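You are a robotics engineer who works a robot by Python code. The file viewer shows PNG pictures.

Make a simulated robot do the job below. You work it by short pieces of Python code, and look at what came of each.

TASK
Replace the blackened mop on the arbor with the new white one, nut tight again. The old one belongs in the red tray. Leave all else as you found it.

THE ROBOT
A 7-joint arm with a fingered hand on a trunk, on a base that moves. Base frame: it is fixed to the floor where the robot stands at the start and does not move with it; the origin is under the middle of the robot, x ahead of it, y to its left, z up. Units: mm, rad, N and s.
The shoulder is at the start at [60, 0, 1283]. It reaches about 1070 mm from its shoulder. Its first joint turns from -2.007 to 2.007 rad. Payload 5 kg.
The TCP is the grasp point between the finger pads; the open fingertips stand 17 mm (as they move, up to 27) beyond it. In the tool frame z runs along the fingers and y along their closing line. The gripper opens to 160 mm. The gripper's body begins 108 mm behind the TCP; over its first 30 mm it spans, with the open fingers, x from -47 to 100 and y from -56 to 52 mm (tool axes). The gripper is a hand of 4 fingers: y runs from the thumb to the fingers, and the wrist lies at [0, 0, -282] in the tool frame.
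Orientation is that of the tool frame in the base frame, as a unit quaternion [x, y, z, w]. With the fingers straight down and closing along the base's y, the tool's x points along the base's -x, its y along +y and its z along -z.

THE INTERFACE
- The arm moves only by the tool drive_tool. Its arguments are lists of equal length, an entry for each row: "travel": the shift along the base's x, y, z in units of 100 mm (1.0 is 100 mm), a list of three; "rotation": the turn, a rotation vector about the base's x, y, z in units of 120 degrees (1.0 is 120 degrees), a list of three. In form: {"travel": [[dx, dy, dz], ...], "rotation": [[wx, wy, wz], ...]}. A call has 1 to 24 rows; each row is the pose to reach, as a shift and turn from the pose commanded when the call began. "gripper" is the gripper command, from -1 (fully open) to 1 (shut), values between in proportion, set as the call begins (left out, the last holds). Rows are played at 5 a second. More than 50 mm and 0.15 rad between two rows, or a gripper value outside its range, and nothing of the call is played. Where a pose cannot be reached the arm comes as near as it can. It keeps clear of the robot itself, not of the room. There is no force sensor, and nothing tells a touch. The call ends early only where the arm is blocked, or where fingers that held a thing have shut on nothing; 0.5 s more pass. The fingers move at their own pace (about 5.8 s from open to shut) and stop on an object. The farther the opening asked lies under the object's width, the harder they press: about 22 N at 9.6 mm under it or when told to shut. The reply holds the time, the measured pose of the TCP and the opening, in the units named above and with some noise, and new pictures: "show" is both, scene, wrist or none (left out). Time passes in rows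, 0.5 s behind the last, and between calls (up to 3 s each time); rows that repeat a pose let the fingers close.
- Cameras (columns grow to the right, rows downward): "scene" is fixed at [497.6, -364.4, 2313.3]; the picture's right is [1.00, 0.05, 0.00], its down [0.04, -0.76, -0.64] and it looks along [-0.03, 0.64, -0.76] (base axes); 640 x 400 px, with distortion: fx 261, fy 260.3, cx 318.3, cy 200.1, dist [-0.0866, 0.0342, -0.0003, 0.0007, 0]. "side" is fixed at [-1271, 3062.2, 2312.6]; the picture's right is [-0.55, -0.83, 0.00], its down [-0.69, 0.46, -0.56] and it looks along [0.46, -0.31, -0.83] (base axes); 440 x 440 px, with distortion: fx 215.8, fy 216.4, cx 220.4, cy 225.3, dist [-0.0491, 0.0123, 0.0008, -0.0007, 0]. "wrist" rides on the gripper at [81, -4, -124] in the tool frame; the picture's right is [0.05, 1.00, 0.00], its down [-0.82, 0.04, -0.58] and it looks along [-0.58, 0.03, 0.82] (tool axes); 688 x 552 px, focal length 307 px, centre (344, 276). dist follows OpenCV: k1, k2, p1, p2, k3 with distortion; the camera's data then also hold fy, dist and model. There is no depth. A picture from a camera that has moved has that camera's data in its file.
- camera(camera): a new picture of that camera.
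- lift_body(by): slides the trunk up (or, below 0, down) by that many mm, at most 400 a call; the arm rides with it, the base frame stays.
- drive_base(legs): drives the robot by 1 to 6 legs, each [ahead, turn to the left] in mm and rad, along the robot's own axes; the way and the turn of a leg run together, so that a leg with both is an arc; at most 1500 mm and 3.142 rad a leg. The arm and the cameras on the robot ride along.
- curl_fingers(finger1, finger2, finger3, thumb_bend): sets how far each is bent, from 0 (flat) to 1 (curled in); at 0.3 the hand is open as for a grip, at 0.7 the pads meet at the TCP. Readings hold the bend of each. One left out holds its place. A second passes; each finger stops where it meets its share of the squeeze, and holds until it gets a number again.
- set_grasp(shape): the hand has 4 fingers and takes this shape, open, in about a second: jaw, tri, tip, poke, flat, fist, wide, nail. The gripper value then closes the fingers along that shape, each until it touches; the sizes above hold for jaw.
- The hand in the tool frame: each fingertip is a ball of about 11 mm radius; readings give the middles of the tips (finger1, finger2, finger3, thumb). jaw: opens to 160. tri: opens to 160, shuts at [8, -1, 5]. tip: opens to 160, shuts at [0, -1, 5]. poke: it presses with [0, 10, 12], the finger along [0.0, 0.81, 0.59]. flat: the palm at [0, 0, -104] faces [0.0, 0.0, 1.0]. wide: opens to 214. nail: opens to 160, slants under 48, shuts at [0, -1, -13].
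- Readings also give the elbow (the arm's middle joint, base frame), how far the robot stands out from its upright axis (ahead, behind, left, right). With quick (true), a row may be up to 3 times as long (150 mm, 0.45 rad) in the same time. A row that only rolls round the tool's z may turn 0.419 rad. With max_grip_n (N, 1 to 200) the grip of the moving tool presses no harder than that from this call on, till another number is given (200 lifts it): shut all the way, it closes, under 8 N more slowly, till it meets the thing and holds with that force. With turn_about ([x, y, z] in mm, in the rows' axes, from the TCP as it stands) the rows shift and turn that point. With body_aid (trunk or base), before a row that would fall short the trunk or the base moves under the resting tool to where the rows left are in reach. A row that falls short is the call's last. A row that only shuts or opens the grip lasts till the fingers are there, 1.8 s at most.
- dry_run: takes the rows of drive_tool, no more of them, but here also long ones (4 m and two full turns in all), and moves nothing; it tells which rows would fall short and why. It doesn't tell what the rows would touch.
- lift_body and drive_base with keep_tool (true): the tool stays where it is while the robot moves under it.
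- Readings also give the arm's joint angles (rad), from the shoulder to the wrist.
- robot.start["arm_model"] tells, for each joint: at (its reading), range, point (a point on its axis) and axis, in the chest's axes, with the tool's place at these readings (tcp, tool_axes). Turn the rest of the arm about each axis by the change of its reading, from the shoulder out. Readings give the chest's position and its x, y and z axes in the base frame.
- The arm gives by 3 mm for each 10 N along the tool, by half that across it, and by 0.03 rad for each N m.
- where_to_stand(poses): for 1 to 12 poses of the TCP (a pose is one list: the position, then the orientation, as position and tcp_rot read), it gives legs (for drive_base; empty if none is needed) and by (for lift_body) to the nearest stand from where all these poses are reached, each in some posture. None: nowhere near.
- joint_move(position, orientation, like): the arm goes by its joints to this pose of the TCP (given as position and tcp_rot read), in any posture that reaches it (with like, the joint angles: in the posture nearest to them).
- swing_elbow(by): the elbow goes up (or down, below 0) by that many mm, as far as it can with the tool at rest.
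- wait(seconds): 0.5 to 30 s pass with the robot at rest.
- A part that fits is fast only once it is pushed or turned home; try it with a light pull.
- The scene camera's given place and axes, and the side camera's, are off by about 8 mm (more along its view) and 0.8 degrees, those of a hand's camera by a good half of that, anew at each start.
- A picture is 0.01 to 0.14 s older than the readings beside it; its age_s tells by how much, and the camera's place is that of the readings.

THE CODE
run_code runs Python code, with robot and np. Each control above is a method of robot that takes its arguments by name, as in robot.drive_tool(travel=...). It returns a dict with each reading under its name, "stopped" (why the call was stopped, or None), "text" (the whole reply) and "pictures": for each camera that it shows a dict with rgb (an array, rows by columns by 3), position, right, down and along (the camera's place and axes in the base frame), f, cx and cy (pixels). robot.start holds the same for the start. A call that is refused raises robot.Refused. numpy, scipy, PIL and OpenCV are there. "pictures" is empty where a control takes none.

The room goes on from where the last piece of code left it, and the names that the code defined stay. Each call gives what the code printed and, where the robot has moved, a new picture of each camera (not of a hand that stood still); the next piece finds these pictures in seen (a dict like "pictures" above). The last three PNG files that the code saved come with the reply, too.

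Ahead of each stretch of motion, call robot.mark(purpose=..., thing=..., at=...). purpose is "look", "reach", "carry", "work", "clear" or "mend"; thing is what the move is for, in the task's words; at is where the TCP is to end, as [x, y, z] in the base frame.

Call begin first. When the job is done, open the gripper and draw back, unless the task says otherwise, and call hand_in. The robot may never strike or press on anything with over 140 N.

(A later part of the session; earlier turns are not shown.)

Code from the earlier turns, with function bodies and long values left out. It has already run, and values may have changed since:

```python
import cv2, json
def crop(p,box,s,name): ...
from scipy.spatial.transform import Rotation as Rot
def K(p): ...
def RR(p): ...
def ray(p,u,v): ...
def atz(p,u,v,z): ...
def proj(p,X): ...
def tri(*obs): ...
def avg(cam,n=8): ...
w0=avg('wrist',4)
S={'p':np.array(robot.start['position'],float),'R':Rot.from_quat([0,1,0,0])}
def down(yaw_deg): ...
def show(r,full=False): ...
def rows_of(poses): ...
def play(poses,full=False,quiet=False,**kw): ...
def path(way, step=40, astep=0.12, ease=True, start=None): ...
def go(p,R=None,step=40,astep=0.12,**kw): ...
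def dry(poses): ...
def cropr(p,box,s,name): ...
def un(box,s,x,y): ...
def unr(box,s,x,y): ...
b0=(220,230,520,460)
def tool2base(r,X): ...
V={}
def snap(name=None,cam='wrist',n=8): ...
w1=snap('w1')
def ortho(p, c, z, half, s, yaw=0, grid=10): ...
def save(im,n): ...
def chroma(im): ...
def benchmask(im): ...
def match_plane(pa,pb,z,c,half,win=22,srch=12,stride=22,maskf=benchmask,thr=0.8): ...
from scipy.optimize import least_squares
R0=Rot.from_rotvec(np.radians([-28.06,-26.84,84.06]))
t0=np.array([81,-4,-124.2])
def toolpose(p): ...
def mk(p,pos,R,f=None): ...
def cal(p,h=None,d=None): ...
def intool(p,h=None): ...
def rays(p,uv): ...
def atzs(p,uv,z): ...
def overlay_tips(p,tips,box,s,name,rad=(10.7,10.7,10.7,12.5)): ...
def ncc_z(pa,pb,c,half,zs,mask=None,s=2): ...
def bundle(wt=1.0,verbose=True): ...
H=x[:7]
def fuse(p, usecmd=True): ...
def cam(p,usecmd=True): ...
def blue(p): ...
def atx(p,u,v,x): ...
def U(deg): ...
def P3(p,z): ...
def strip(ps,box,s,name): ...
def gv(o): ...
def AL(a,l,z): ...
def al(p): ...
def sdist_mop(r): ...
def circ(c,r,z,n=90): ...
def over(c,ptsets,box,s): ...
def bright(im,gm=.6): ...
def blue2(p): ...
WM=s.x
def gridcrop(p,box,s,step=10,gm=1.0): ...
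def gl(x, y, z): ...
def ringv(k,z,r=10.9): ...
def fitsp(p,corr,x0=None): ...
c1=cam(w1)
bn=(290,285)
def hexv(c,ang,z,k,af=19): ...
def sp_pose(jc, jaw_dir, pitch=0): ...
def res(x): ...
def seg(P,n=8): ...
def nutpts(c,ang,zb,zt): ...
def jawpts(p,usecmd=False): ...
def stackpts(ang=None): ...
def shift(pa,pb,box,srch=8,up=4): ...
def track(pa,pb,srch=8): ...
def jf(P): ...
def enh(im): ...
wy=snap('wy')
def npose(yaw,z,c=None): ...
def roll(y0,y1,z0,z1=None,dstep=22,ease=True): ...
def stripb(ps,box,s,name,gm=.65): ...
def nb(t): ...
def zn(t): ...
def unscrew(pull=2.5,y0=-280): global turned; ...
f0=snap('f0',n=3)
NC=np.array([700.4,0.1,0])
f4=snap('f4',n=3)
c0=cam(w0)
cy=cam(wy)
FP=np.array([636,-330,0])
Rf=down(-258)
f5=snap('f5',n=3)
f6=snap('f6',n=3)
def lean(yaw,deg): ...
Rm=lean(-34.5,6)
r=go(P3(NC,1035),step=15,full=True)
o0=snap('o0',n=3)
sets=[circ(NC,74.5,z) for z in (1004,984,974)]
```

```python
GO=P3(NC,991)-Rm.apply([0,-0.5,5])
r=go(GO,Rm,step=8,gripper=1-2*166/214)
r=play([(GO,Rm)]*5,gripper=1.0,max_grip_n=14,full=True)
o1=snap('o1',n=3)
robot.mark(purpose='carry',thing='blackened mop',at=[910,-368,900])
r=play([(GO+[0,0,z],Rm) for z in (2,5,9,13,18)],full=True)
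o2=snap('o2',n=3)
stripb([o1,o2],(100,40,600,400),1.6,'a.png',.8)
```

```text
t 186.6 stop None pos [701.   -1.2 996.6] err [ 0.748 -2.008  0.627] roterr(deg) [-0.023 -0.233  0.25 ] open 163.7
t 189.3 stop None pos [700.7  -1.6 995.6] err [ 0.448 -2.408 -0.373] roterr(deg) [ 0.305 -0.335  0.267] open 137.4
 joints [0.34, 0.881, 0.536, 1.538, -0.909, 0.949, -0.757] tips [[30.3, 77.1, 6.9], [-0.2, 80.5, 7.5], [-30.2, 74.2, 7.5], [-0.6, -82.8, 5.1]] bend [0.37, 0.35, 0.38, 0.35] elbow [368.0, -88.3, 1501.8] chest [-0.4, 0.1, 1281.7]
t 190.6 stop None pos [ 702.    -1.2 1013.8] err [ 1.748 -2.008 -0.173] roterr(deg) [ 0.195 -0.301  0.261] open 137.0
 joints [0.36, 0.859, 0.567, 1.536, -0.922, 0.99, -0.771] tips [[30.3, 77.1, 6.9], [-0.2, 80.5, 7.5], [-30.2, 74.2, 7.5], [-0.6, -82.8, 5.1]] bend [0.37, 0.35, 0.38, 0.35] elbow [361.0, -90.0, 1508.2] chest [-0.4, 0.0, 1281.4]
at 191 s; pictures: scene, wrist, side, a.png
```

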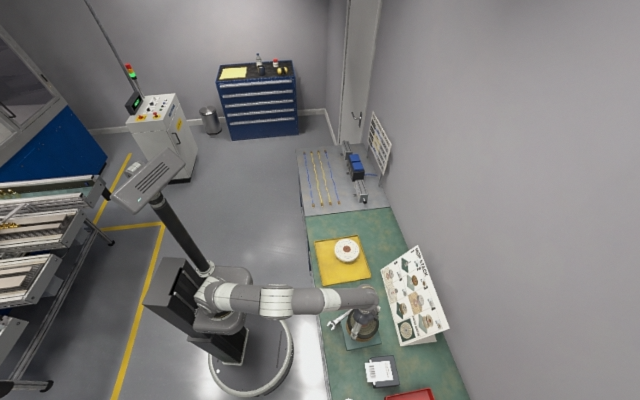

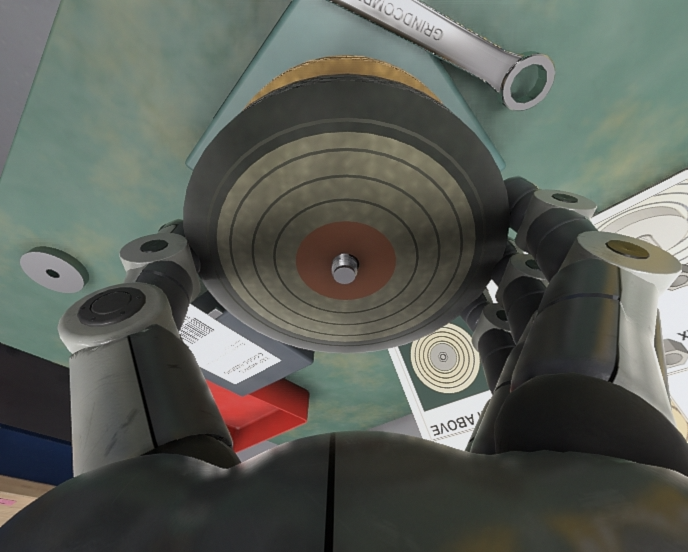

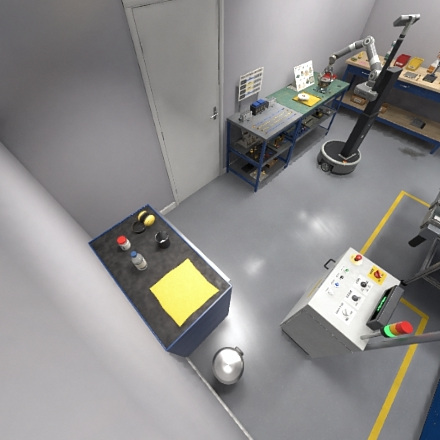

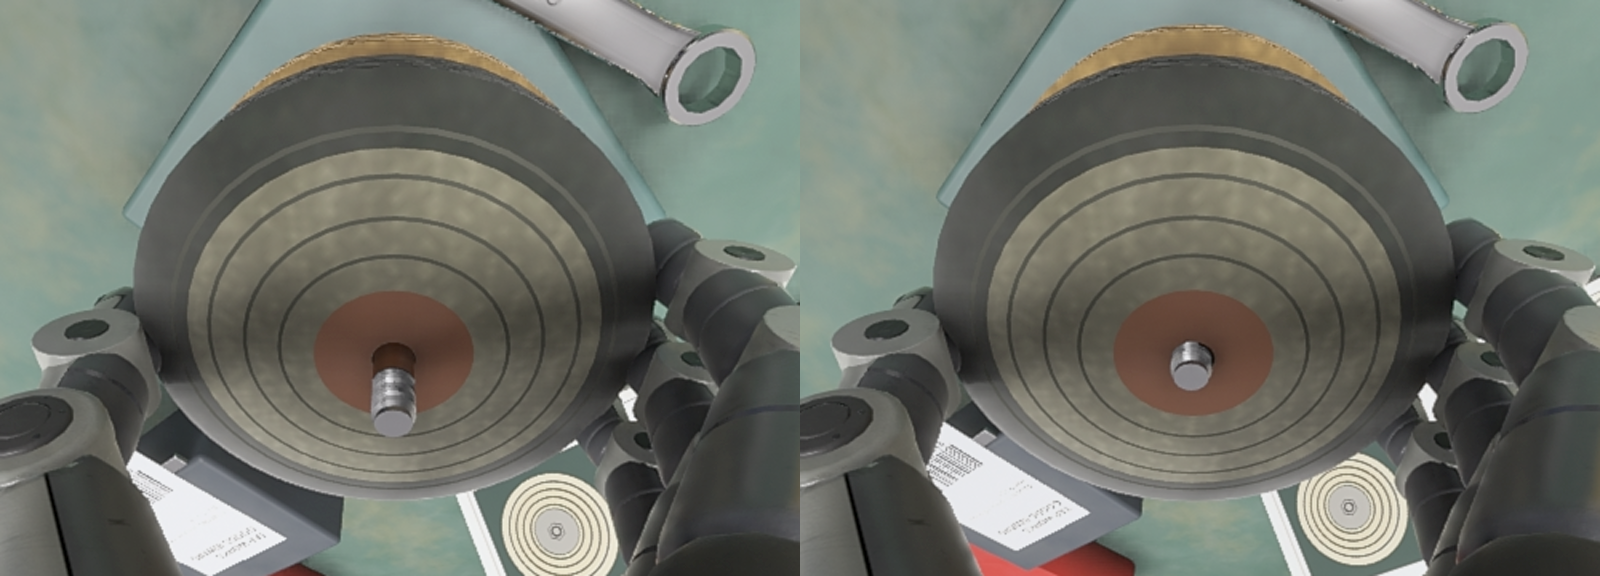

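```python
r=play([(GO+[0,0,z],Rm) for z in (22,28,35,42,49,57,66,72)],full=True)
o3=snap('o3',n=3)
r=robot.drive_base(legs=[[145,-0.45]]); print(r['text']); S['r']=r
S['p']=np.array(r['position'],float); S['R']=Rot.from_quat(r['tcp_rot'])
RT=np.array([912,-368,0])
dry([(P3(RT,990),lean(-34.5,8)),(P3(RT,903),lean(-34.5,8))])
o4=snap('o4',n=3)
save(o3['rgb'],'a.png')
```

```text
t 192.6 stop None pos [ 701.    -1.6 1069. ] err [ 0.748 -2.408  1.027] roterr(deg) [ 0.195 -0.301  0.261] open 137.0
 joints [0.377, 0.777, 0.593, 1.524, -0.887, 1.087, -0.852] tips [[30.3, 77.1, 6.9], [-0.2, 80.5, 7.5], [-30.2, 74.2, 7.5], [-0.6, -82.8, 5.1]] bend [0.37, 0.35, 0.38, 0.35] elbow [343.1, -86.3, 1532.7] chest [-0.4, 0.1, 1281.4]
time_s: 194.6
position: [771.5, -343.1, 1067.7]
tcp_rot: [0.503, 0.863, -0.025, 0.047]
opening: 137.0
shape: wide
bend: [0.37, 0.35, 0.38, 0.35]
fingertips: [[30.3, 77.1, 6.9], [0.3, 80.7, 7.1], [-30.2, 74.2, 7.5], [-0.5, -83.7, 3.7]]
joint angles: [0.377, 0.777, 0.593, 1.525, -0.887, 1.086, -0.852]
elbow: [409.5, -263.5, 1535.6]
trunk travel left (down, up): [-891.0, 99.0]
robot x, y, heading: [146.0, -31.8, -0.454]
stands out: [787.0, 302.0, 345.0, 345.0]
chest position: [143.2, -33.7, 1281.3]
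chest axes: [[0.8973, -0.4415, -0.0006], [0.4415, 0.8973, 0.0002], [0.0004, -0.0004, 1.0]]
every row is in reach
fingertips at the last pose, as now bent (base frame): [[932.0, -288.0, 893.0], [958.0, -303.0, 897.0], [979.0, -325.0, 901.0], [864.0, -438.0, 900.0]]
at 195 s; pictures: scene, wrist, side, a.png
```

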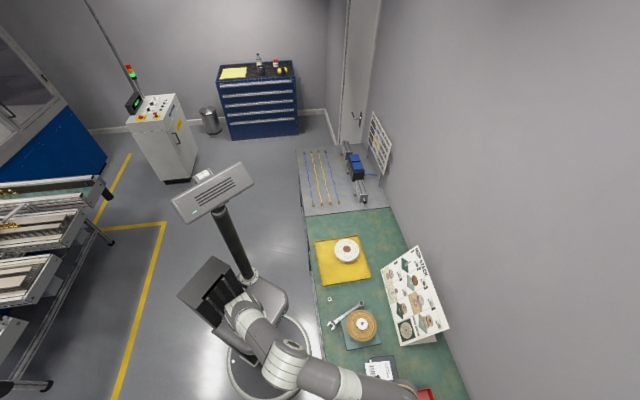

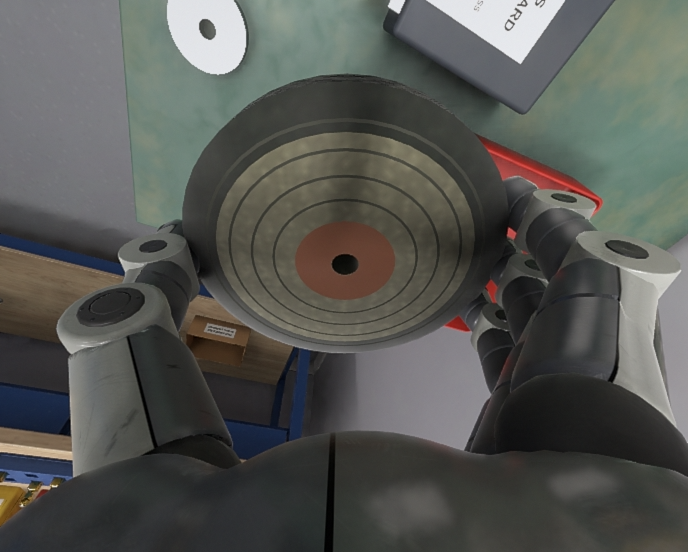

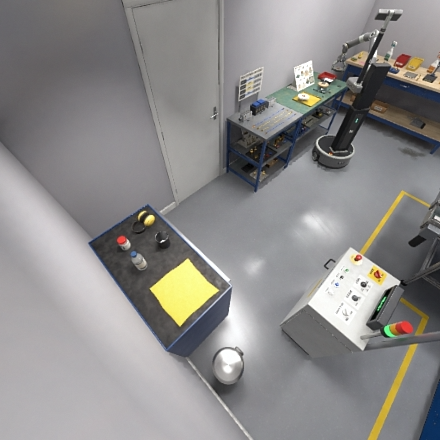

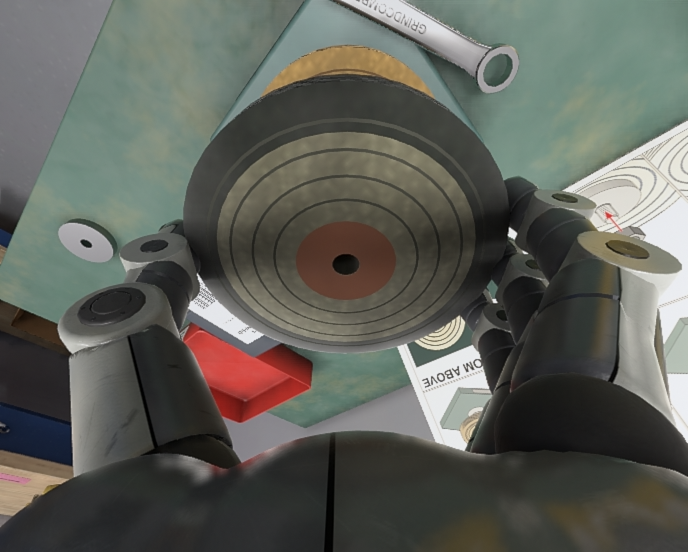

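```python
print('flange seen at',atz(cam(o4,False),207.5,29,889),'red corner',atz(cam(o4,False),603,202,925))
RT=np.array([917,-371,0]); Rm=lean(-34.5,6)
r=play(path([([880,-365,1030],Rm),(P3(RT,990),Rm),(P3(RT,962),Rm)],step=28),full=True)
o5=snap('o5',n=3)
RC=np.array([[838.6,-494.7,925],[796.9,-289.2,925],[1002.4,-252.5,925],[1042.9,-456.5,925],[838.6,-494.7,925]])
save(over(cam(o5,False),[seg(RC,30)],(0,0,688,552),2),'a.png')
```

```text
flange seen at [ 637.55  -330.753  889.   ] red corner [1000.621 -253.38   925.   ]
t 196.9 stop None pos [ 916.  -369.6  962.6] err [-1.   1.4  0.6] roterr(deg) [-0.324 -0.146 -0.348] open 137.0
 joints [0.138, 1.295, 0.553, 0.75, -0.99, 1.302, -1.506] tips [[30.3, 77.1, 6.9], [0.3, 80.7, 7.1], [-30.2, 74.2, 7.5], [-0.5, -83.7, 3.7]] bend [0.37, 0.35, 0.38, 0.35] elbow [523.3, -255.3, 1354.8] chest [142.7, -33.2, 1281.3]
at 197 s; pictures: scene, wrist, side, a.png
```

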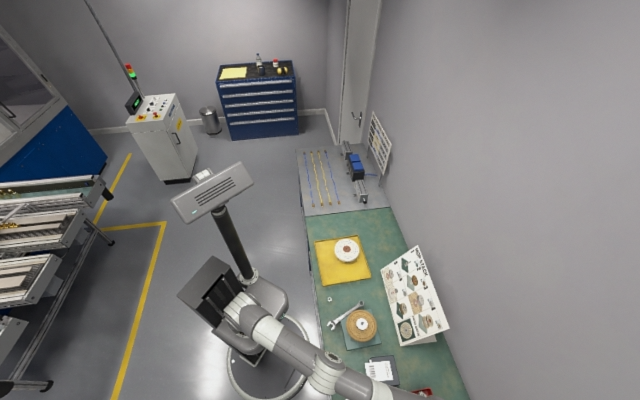

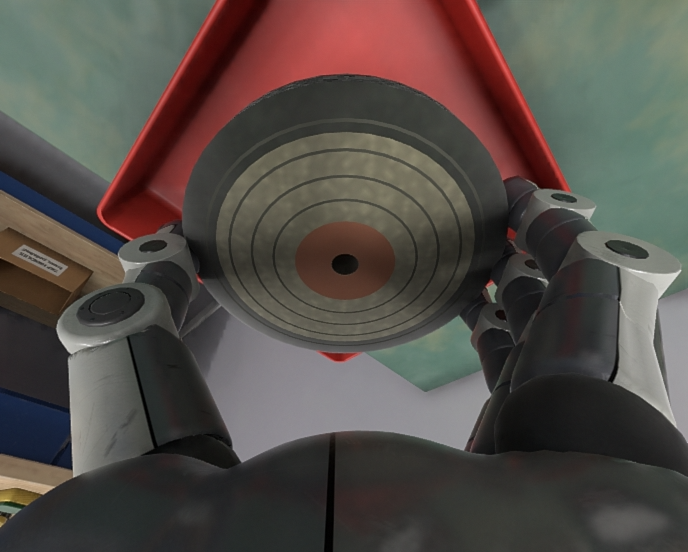

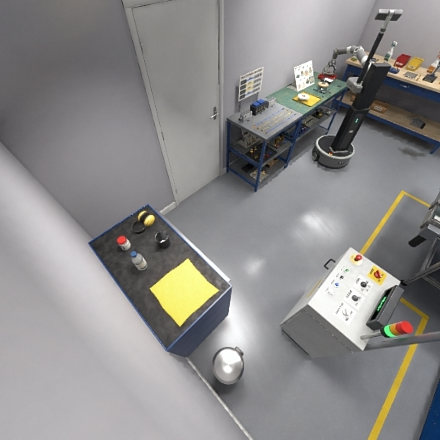

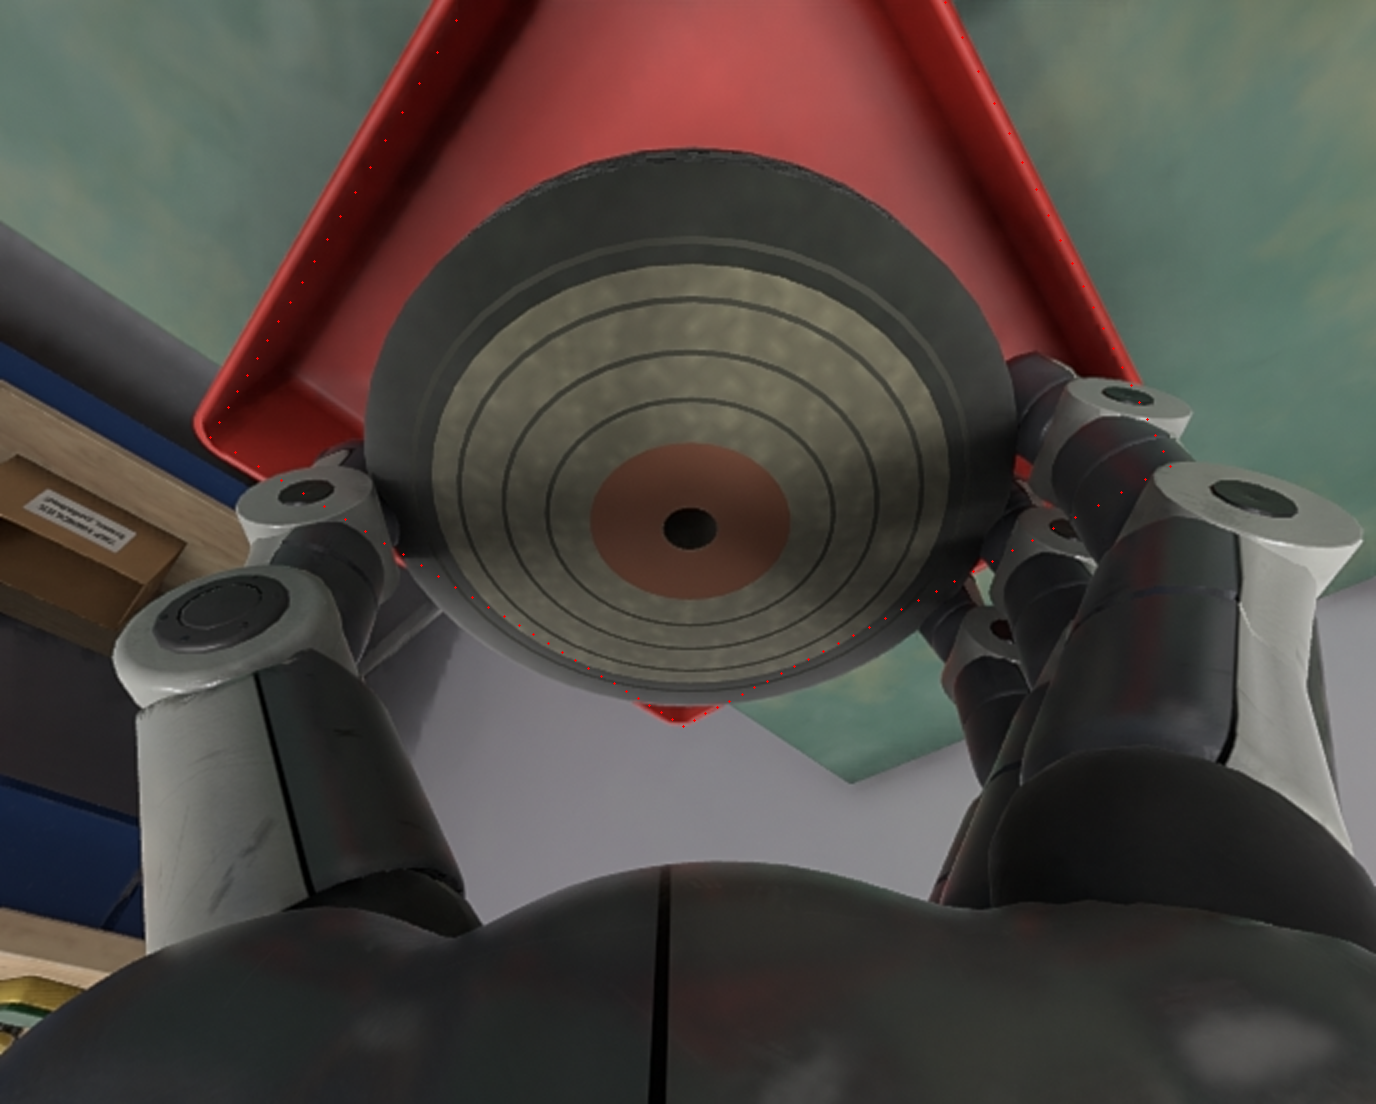

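```python
RT=np.array([912,-383,0]); Rm=lean(-34.5,5)
r=play(path([(P3(RT,950),Rm),(P3(RT,906),Rm)],step=11),full=True)
if not r['stopped']:
    robot.mark(purpose='clear',thing='blackened mop',at=[905,-378,1000])
    r=play([(S['p'],Rm)],gripper=1-2*156/214,full=True)
    r=play(path([(P3(RT,955),Rm),([900,-375,1010],Rm)],step=20))
o6=snap('o6',n=3)
```

```text
t 198.7 stop None pos [ 910.5 -384.1  904.5] err [-1.5 -1.1 -1.5] roterr(deg) [-0.054 -0.145  0.026] open 137.0
 joints [0.131, 1.417, 0.541, 0.646, -0.974, 1.281, -1.559] tips [[30.3, 77.1, 6.9], [0.3, 80.7, 7.1], [-30.2, 74.2, 7.5], [-0.5, -83.7, 3.7]] bend [0.37, 0.35, 0.38, 0.35] elbow [531.7, -257.2, 1307.9] chest [142.8, -33.2, 1281.3]
t 200.2 stop None pos [ 910.7 -384.2  904.4] err [-1.3 -1.2 -1.6] roterr(deg) [-0.088 -0.254  0.028] open 156.5
 joints [0.129, 1.419, 0.541, 0.641, -0.974, 1.281, -1.56] tips [[30.6, 88.8, 7.1], [-0.3, 89.2, 6.3], [-29.0, 88.0, 5.7], [0.1, -90.4, 4.1]] bend [0.31, 0.31, 0.31, 0.31] elbow [528.4, -257.3, 1308.1] chest [141.8, -32.7, 1280.4]
t 202.1 stop None pos [ 899.1 -373.4 1010.4] err [-0.9  1.6  0.4] roterr(deg) [-0.088 -0.254  0.028] open 155.5
at 202 s; pictures: scene, wrist, side
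```

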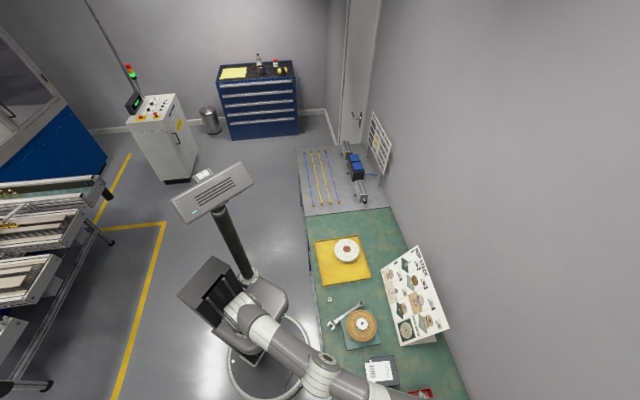

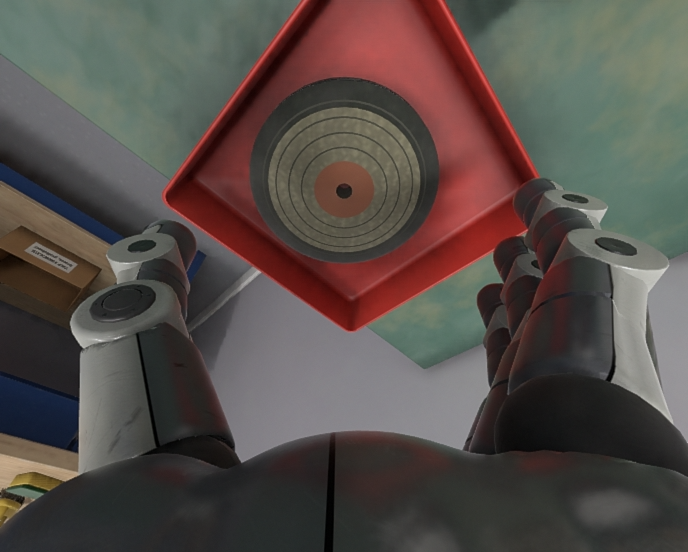

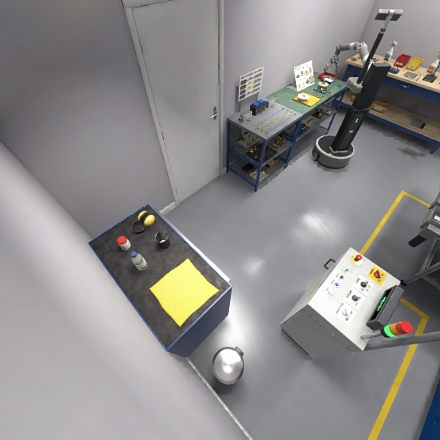

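```python
Rw=down(-25)
robot.mark(purpose='reach',thing='new white mop',at=[641,448,925])
r=play(path([([800,-290,1070],Rw),([720,-110,1075],Rw),(P3(NC,1056),Rw)],step=42),gripper=1-2*178/214,full=True)
s0=snap('s0')
r=play(path([([690,60,1068],Rw),([650,380,1030],Rw),(P3(WM,990),Rw),(P3(WM,962),Rw)],step=42),full=True)
s1=snap('s1')
save(cv2.resize(s0['rgb'],None,fx=2,fy=2,interpolation=cv2.INTER_CUBIC),'a.png')
save(np.hstack([bright(ortho(cam(s0,False),NC,z,(35,35),10),.8) for z in (982,1030.5)]),'b.png')
save(ortho(cam(s1,False),WM,930,(100,100),5),'c.png')
```

```text
t 205.0 stop None pos [ 699.5   -1.8 1060.8] err [-0.9 -1.9  4.8] roterr(deg) [-0.112  0.025 -0.182] open 178.1
 joints [0.072, 0.628, 0.806, 1.927, -0.867, 0.99, -0.794] tips [[29.7, 98.7, 0.1], [0.2, 98.8, 1.3], [-30.2, 98.6, 0.3], [0.2, -101.5, -1.0]] bend [0.24, 0.24, 0.24, 0.17] elbow [425.6, -161.6, 1577.5] chest [143.4, -32.9, 1281.1]
t 208.1 stop None pos [637.9 447.8 961.7] err [-3.342 -0.193 -0.3  ] roterr(deg) [-0.112  0.025 -0.07 ] open 178.2
 joints [-0.93, 1.103, 0.67, 1.269, -1.038, 1.183, -0.206] tips [[29.7, 98.7, 0.1], [0.2, 98.8, 1.3], [-30.2, 98.6, 0.3], [0.2, -101.5, -1.0]] bend [0.24, 0.24, 0.24, 0.17] elbow [505.2, 125.4, 1429.1] chest [143.5, -32.5, 1281.3]
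at 208 s; pictures: scene, wrist, side, a.png, b.png, c.png
```

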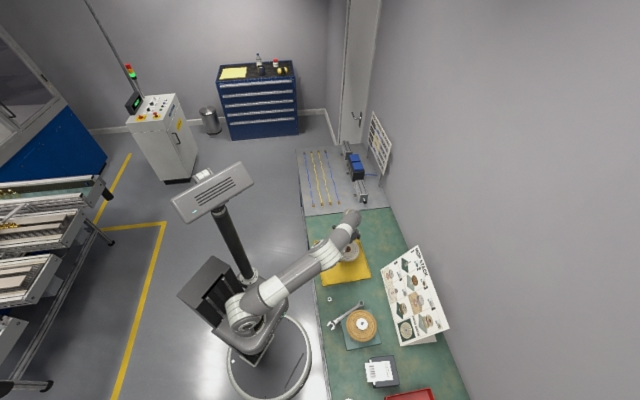

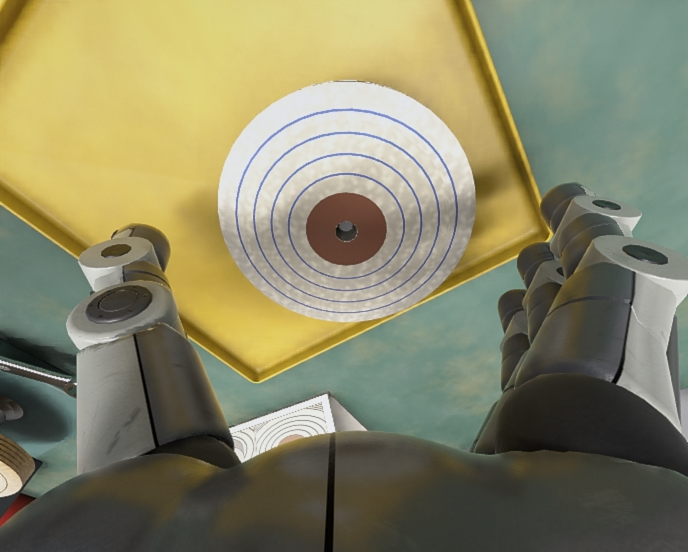

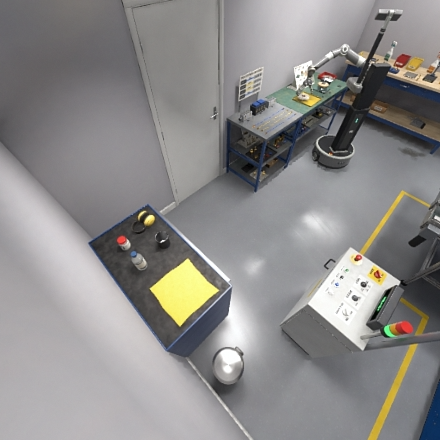

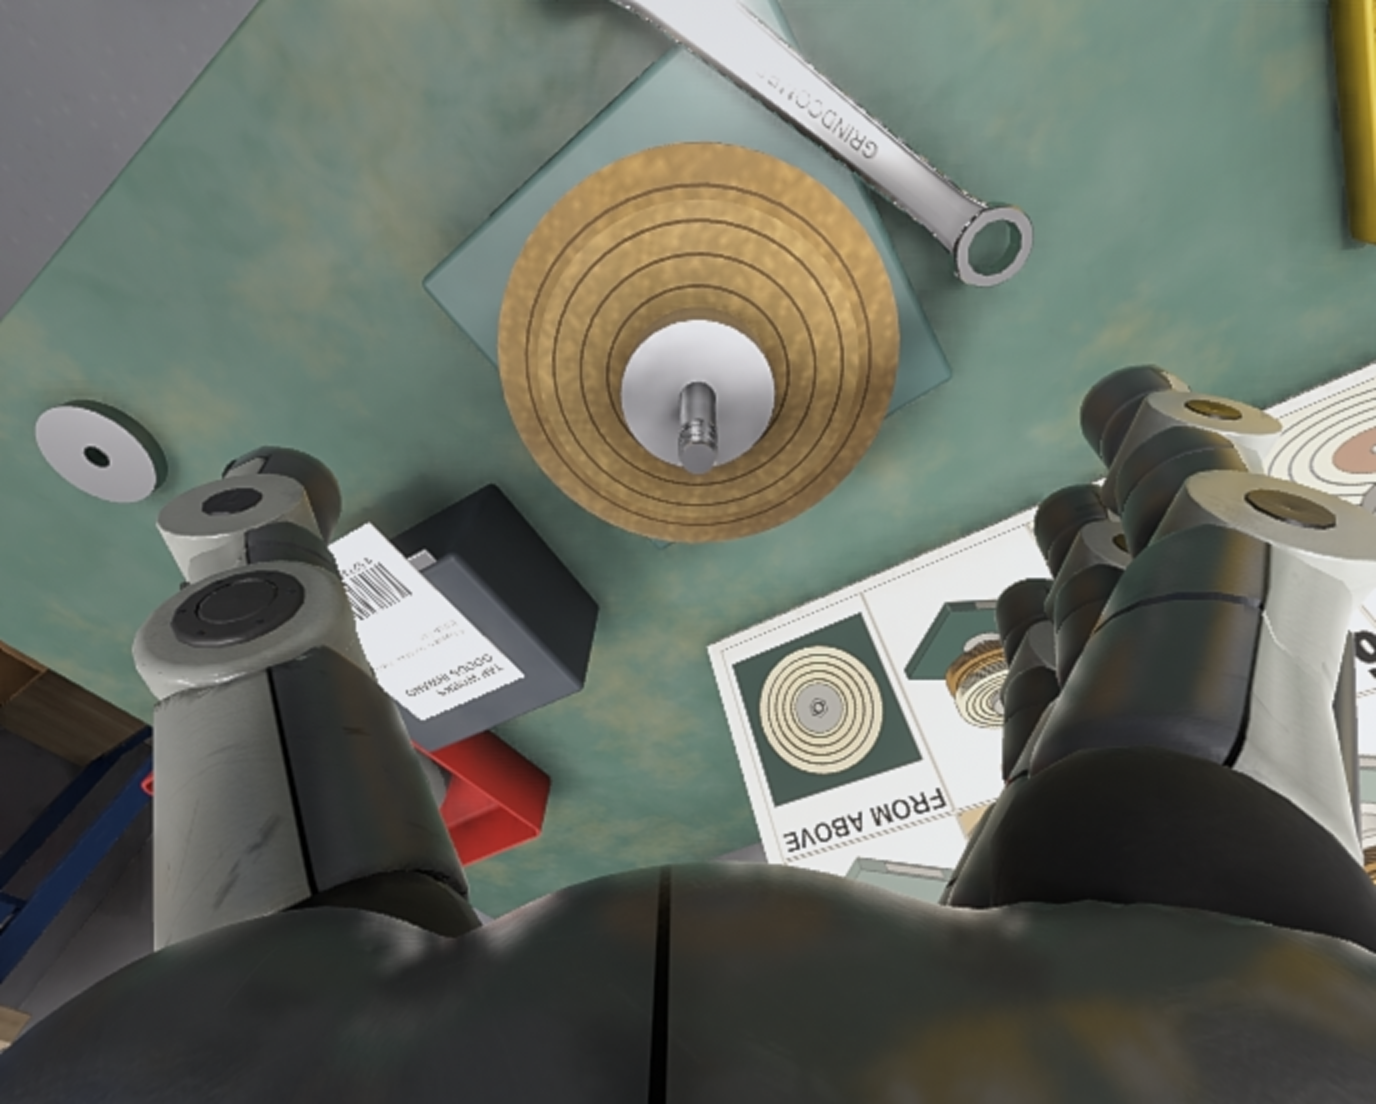

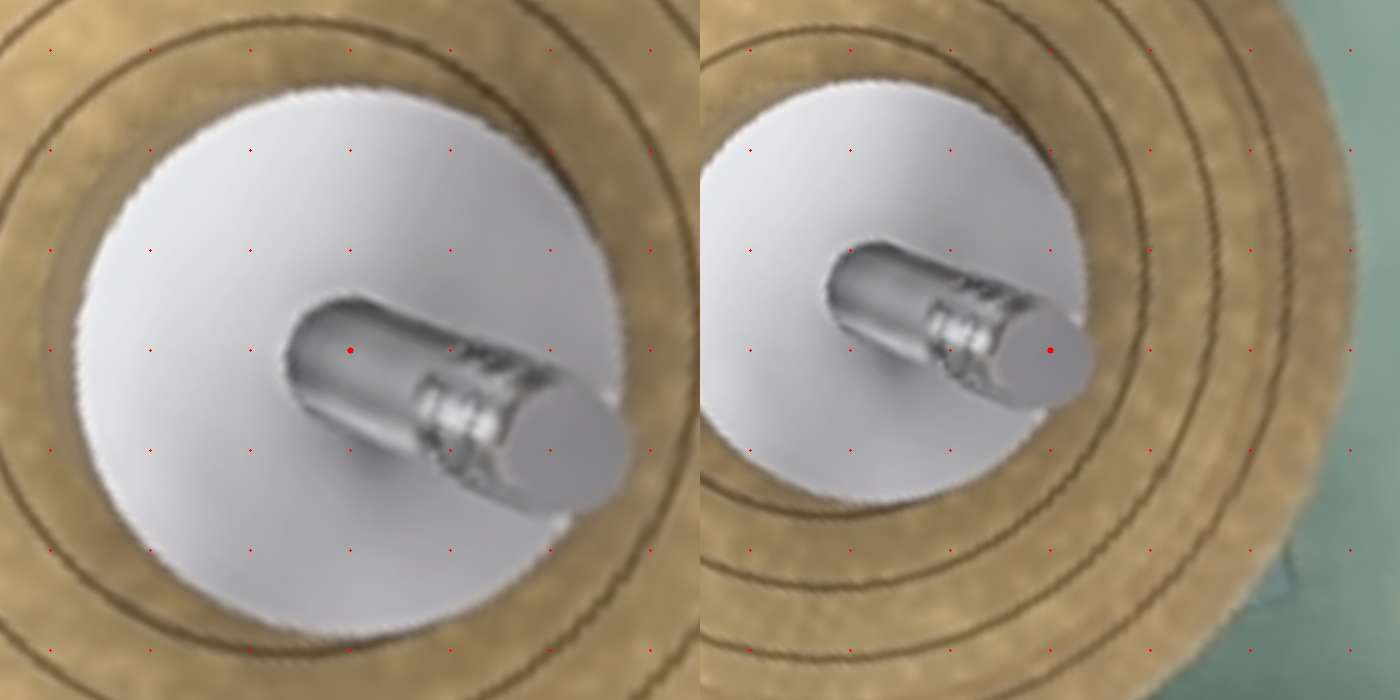

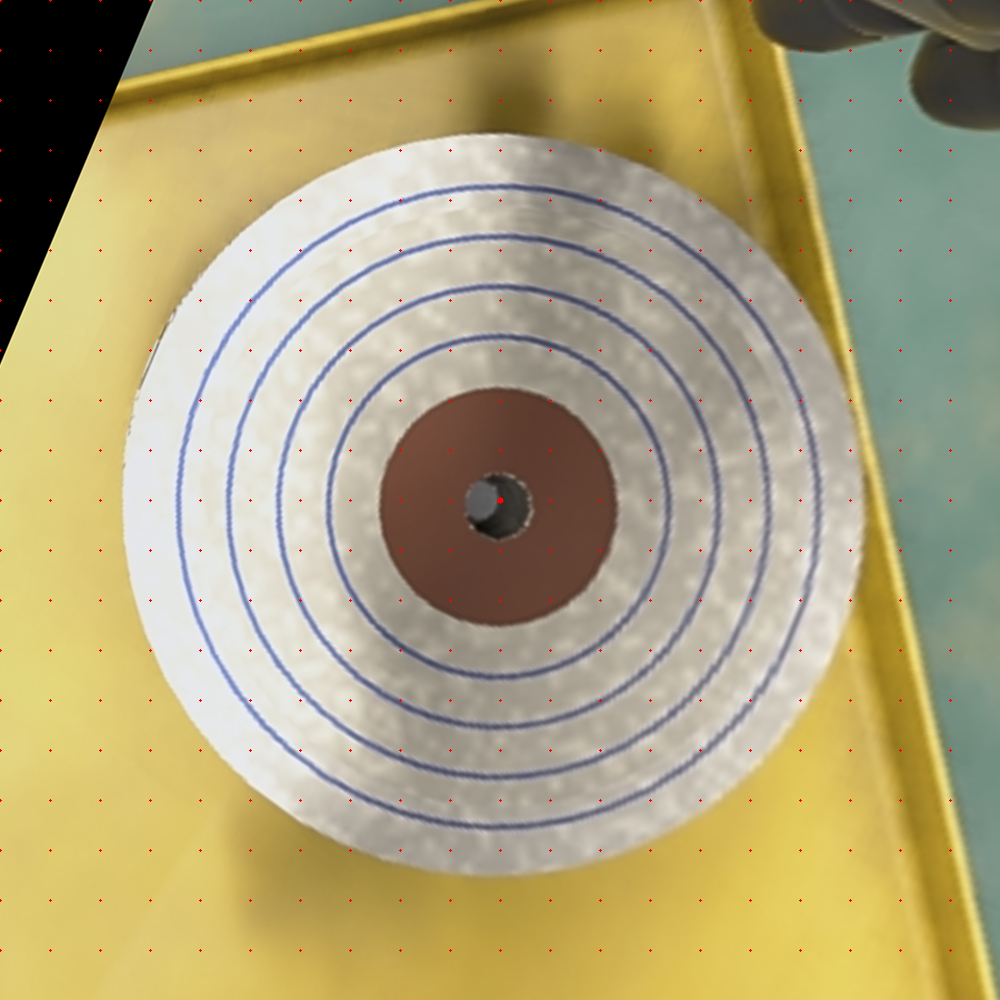

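```python
GW=np.array([642.3,447,923.])
r=go(GW,Rw,step=9,gripper=1-2*164/214)
r=play([(GW,Rw)]*5,gripper=1.0,full=True)
s2=snap('s2',n=3)
robot.mark(purpose='carry',thing='new white mop',at=[NC[0],NC[1],997])
r=play([(GW+[0,0,z],Rw) for z in (2,6,11,18,27,38,50)],full=True)
s3=snap('s3')
stripb([s2,s3],(100,40,600,400),1.6,'a.png',1)
def bluew(p):
    f=p['f32']; b=f[...,2]-f[...,0]; m=(b>18)&(f[...,2]>90); m[:, :180]=False; m[:,510:]=False; m[:90]=False; m[360:]=False; v,u=np.nonzero(m); return np.c_[u,v].astype(float)
def fitmop(p,r0=34.1,dr=10.0):
    ct=intool(p); R_=rays(ct,bluew(p)); o=ct['position']
    def res(x):
        n=np.array([x[3],x[4],1]); X=o+R_*(((x[:3]-o)@n)/(R_@n))[:,None]; rr=np.linalg.norm(X-x[:3],axis=1); k=np.clip(np.round((rr-r0)/dr),0,3); return rr-r0-k*dr
    s=least_squares(res,[0,-1,-7,0,0],loss='soft_l1',f_scale=.3); print('mop in tool',s.x[:3],'tilt deg',np.degrees(s.x[3:]),np.median(abs(s.fun)),len(s.fun)); return s.x
fitmop(s2); MT=fitmop(s3)
```

```text
t 209.7 stop None pos [641.  446.6 923. ] err [-1.3 -0.4  0. ] roterr(deg) [ 0.    0.   -0.07] open 162.8
t 212.1 stop None pos [641.  446.6 923.1] err [-1.3 -0.4  0.1] roterr(deg) [ 0.112 -0.025 -0.07 ] open 139.8
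 joints [-0.93, 1.166, 0.665, 1.255, -1.066, 1.134, -0.176] tips [[29.7, 75.9, 7.6], [-0.9, 82.4, 7.3], [-29.9, 77.1, 6.5], [-0.6, -83.2, 4.8]] bend [0.37, 0.34, 0.36, 0.35] elbow [509.8, 130.7, 1402.7] chest [143.6, -32.6, 1281.2]
t 213.9 stop None pos [642.3 448.1 974.1] err [0.  1.1 1.1] roterr(deg) [ 0.112 -0.025 -0.07 ] open 139.8
 joints [-0.92, 1.086, 0.682, 1.272, -1.04, 1.201, -0.216] tips [[29.7, 75.9, 7.6], [-0.9, 82.4, 7.3], [-29.9, 77.1, 6.5], [-0.6, -83.2, 4.8]] bend [0.37, 0.34, 0.36, 0.35] elbow [506.1, 123.7, 1436.3] chest [143.5, -32.6, 1281.1]
mop in tool [ 0.908  0.079 -5.961] tilt deg [ 0.124 -0.141] 0.3642682734677507 4709
mop in tool [ 0.903  0.108 -5.872] tilt deg [ 0.174 -0.179] 0.35629562204558596 4341
at 214 s; pictures: scene, wrist, side, a.png
```

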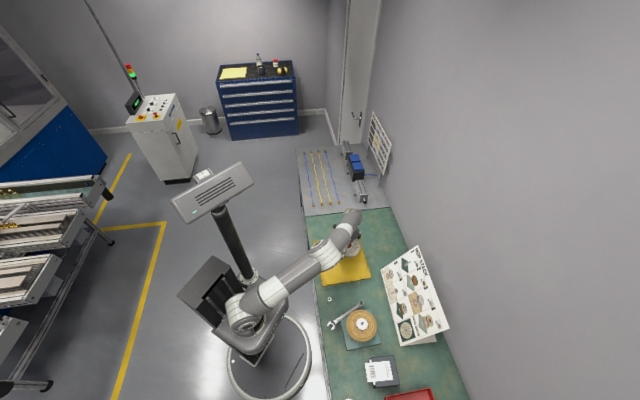

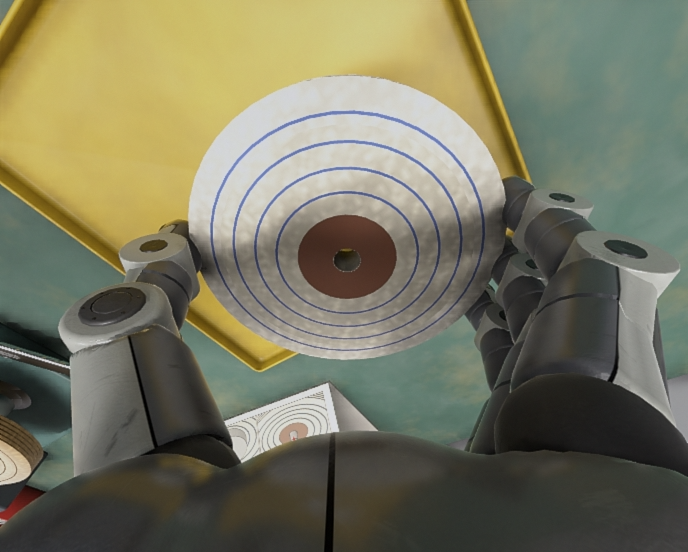

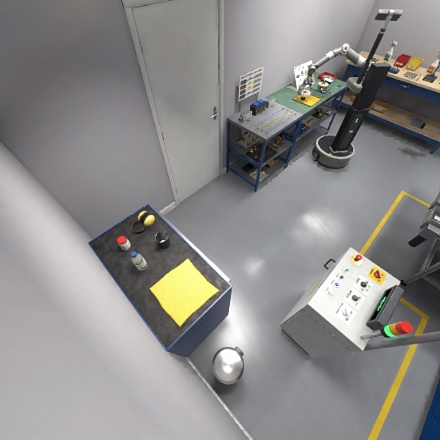

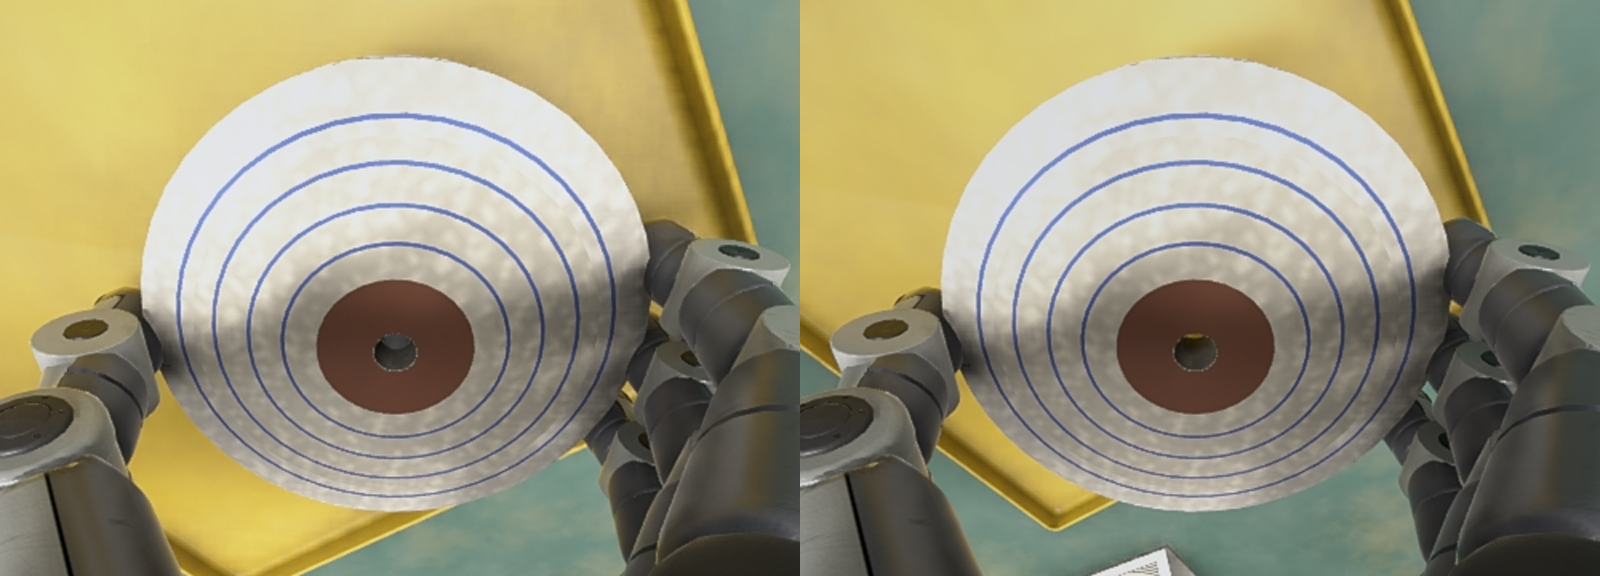

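```python
ST=np.array([700.0,-0.5,0]); T0=P3(ST,1052)-Rw.apply([MT[0],MT[1],0])
r=play(path([([648,400,1035],Rw),([665,270,1070],Rw),([696,40,1072],Rw),(T0+[0,0,14],Rw)],step=38)+[(T0+[0,0,z],Rw) for z in (7,2,0)],full=True)
s4=snap('s4'); MT=fitmop(s4)
STUD={'n0':un((280,170),6,1168-780,470),'wz':un((280,170),6,398,386),'f0':proj(cam(f0,False),[700+(1092-1080)/8,0.1+(360-358)/8,1030])[0],'s0':proj(cam(s0,False),[700.4-0.5,0.1-1.1,1030.5])[0],
      'o0':proj(cam(o0,False),[700.4+(503-440)/4,0.1-(483-440)/4,1004])[0],'w1':un(bn,10,460,605),'n1':un((280,190),4,271,322)}
def bm2(im):
    f=cv2.GaussianBlur(im,(0,0),1).astype(np.float32); return (f[...,1]>f[...,0]+2)&(f[...,1]>f[...,2]*1.045)&(f[...,1]>50)&(f[...,1]<175)
MM={}
def locate(new,refs=('n0','wz','f0','s0','o0','w1','n1','wy')):
    names=list(refs)+[new]; base={n:cam(V[n],False) for n in names}
    for i,a in enumerate(names):
        for b in names[i+1:]:
            if (a,b) not in MM:
                m=match_plane(base[a],base[b],879.5,(680,-30),(230,380),win=16,stride=16,srch=7,maskf=bm2,thr=.85); MM[a,b]=m[::max(1,len(m)//40)]
    poses={n:fuse(V[n],False) for n in names}; nv=len(names)
    pairs=[(a,b,np.array([q[0] for q in m]),np.array([q[1] for q in m])) for (a,b),m in MM.items() if a in names and b in names and m]
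    def build(x):
        h=x[:7]; D=x[11:].reshape(nv,6); C={};Tp={}
        for i,n in enumerate(names):
            pt,Rt=poses[n]; pt=pt+D[i,:3]; Rt=Rot.from_rotvec(np.radians(D[i,3:]))*Rt; Tp[n]=(pt,Rt)
            C[n]=mk(V[n],pt+Rt.apply(t0+h[:3]),Rt*Rot.from_rotvec(np.radians(h[3:6]))*R0,306.6+h[6])
        return C,Tp,D
    def res(x):
        C,Tp,D=build(x); o=[]
        for a,b,ua,ub in pairs: o.append((atzs(C[a],ua,x[7])-atzs(C[b],ub,x[7]))[:,:2].ravel()/0.4)
        for n,uv in STUD.items():
            if n in C: o.append((proj(C[n],x[8:11])[0]-uv)/0.4)
        o+=[(x[:7]-H)/np.array([.02,.02,.02,.005,.005,.005,.02]),(D/np.array([.9,.9,1.,.1,.1,.15])).ravel()]
        return np.concatenate(o)
    s=least_squares(res,np.r_[H,879.5,700,0,1030.5,np.zeros(nv*6)],loss='soft_l1'); C,Tp,D=build(s.x)
    pt,Rt=Tp[new]; st=Rt.inv().apply(s.x[8:11]-pt)
    print('bench',s.x[7].round(2),'stud',s.x[8:11],'matches',sum(len(ua) for a,b,ua,ub in pairs if b==new),'D',D[-1],'med',np.median(abs(s.fun)).round(2),'\n stud res',np.array([proj(C[n],s.x[8:11])[0]-uv for n,uv in STUD.items() if n in C]).ravel(),'\n tool',pt,'stud in tool',st)
    return st
st=locate('s4')
```

```text
t 217.5 stop None pos [ 698.8   -1.4 1052.2] err [-1.973 -0.42   0.2  ] roterr(deg) [-0.224  0.05  -0.07 ] open 139.8
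 joints [0.058, 0.637, 0.789, 1.929, -0.871, 0.972, -0.784] tips [[29.7, 75.9, 7.6], [-0.9, 82.4, 7.3], [-29.9, 77.1, 6.5], [-0.6, -83.2, 4.8]] bend [0.37, 0.34, 0.37, 0.35] elbow [430.2, -157.4, 1573.5] chest [143.8, -32.8, 1281.4]
mop in tool [ 0.891  0.132 -5.899] tilt deg [ 0.09  -0.131] 0.31605555964576126 3842
bench 880.86 stud [ 699.738   -0.124 1030.585] matches 314 D [ 0.95   0.026  0.088  0.03   0.036 -0.051] med 0.22 
 stud res [-0.071 -0.522 -0.335  0.152 -0.175  0.163 -0.318 -0.251 -0.349 -0.074
 -0.667 -0.122 -0.159  0.462] 
 tool [ 700.24    -1.113 1052.198] stud in tool [ 0.856  0.73  21.612]
at 218 s; pictures: scene, wrist, side
```

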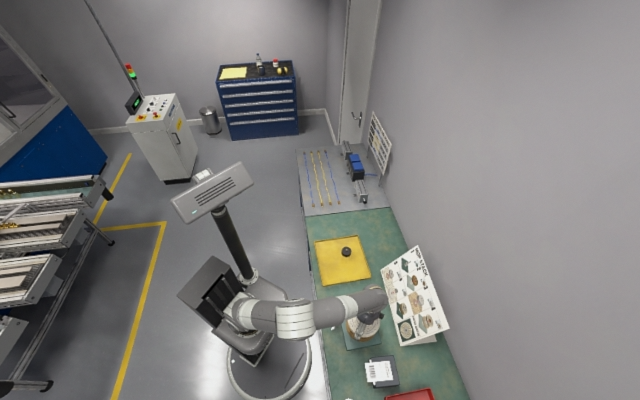

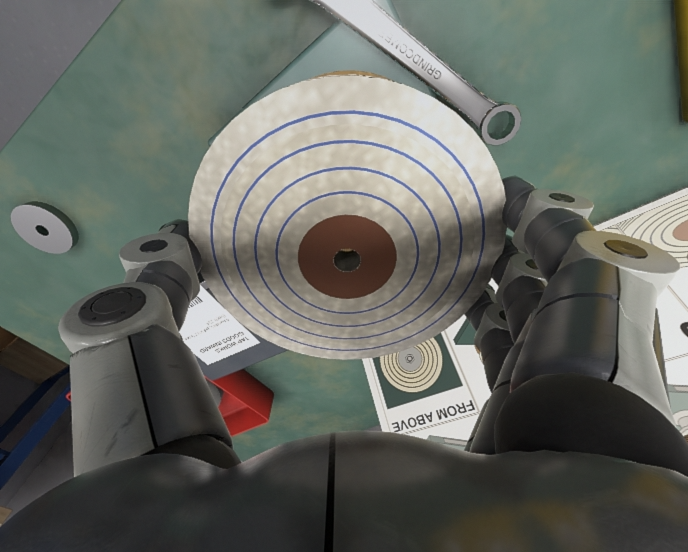

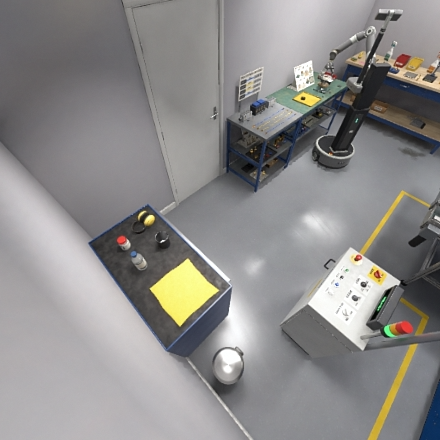

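```python
T0=T0+Rw.apply([0,0.6,0])
r=play([(P3(T0,z),Rw) for z in (1049,1046,1043,1040,1037,1035)],full=True)
s5=snap('s5',n=4); fitmop(s5); print(toolpose(s5)[0]); st=locate('s5')
stripb([s4,s5],(310,225,380,295),9,'a.png')
```

```text
t 219.0 stop None pos [ 701.2   -0.3 1036.6] err [0.173 0.136 1.6  ] roterr(deg) [-0.224  0.05  -0.07 ] open 139.8
 joints [0.037, 0.667, 0.764, 1.927, -0.89, 0.942, -0.754] tips [[29.7, 75.9, 7.6], [-0.9, 82.4, 7.3], [-29.9, 77.1, 6.5], [-0.6, -83.2, 4.8]] bend [0.37, 0.34, 0.37, 0.35] elbow [440.9, -155.5, 1570.9] chest [143.8, -32.8, 1281.4]
mop in tool [ 0.894  0.132 -5.926] tilt deg [ 0.06  -0.126] 0.32107007551469025 3862
[ 701.371   -0.585 1036.076]
bench 881.11 stud [ 699.764   -0.154 1030.735] matches 347 D [ 0.56   0.121 -0.284  0.053  0.077 -0.016] med 0.22 
 stud res [-0.067 -0.523 -0.347  0.158 -0.177  0.153 -0.319 -0.241 -0.317 -0.071
 -0.659 -0.131 -0.143  0.473] 
 tool [ 701.846   -0.322 1036.054] stud in tool [ 1.953 -0.717  5.322]
at 219 s; pictures: scene, wrist, side, a.png
```

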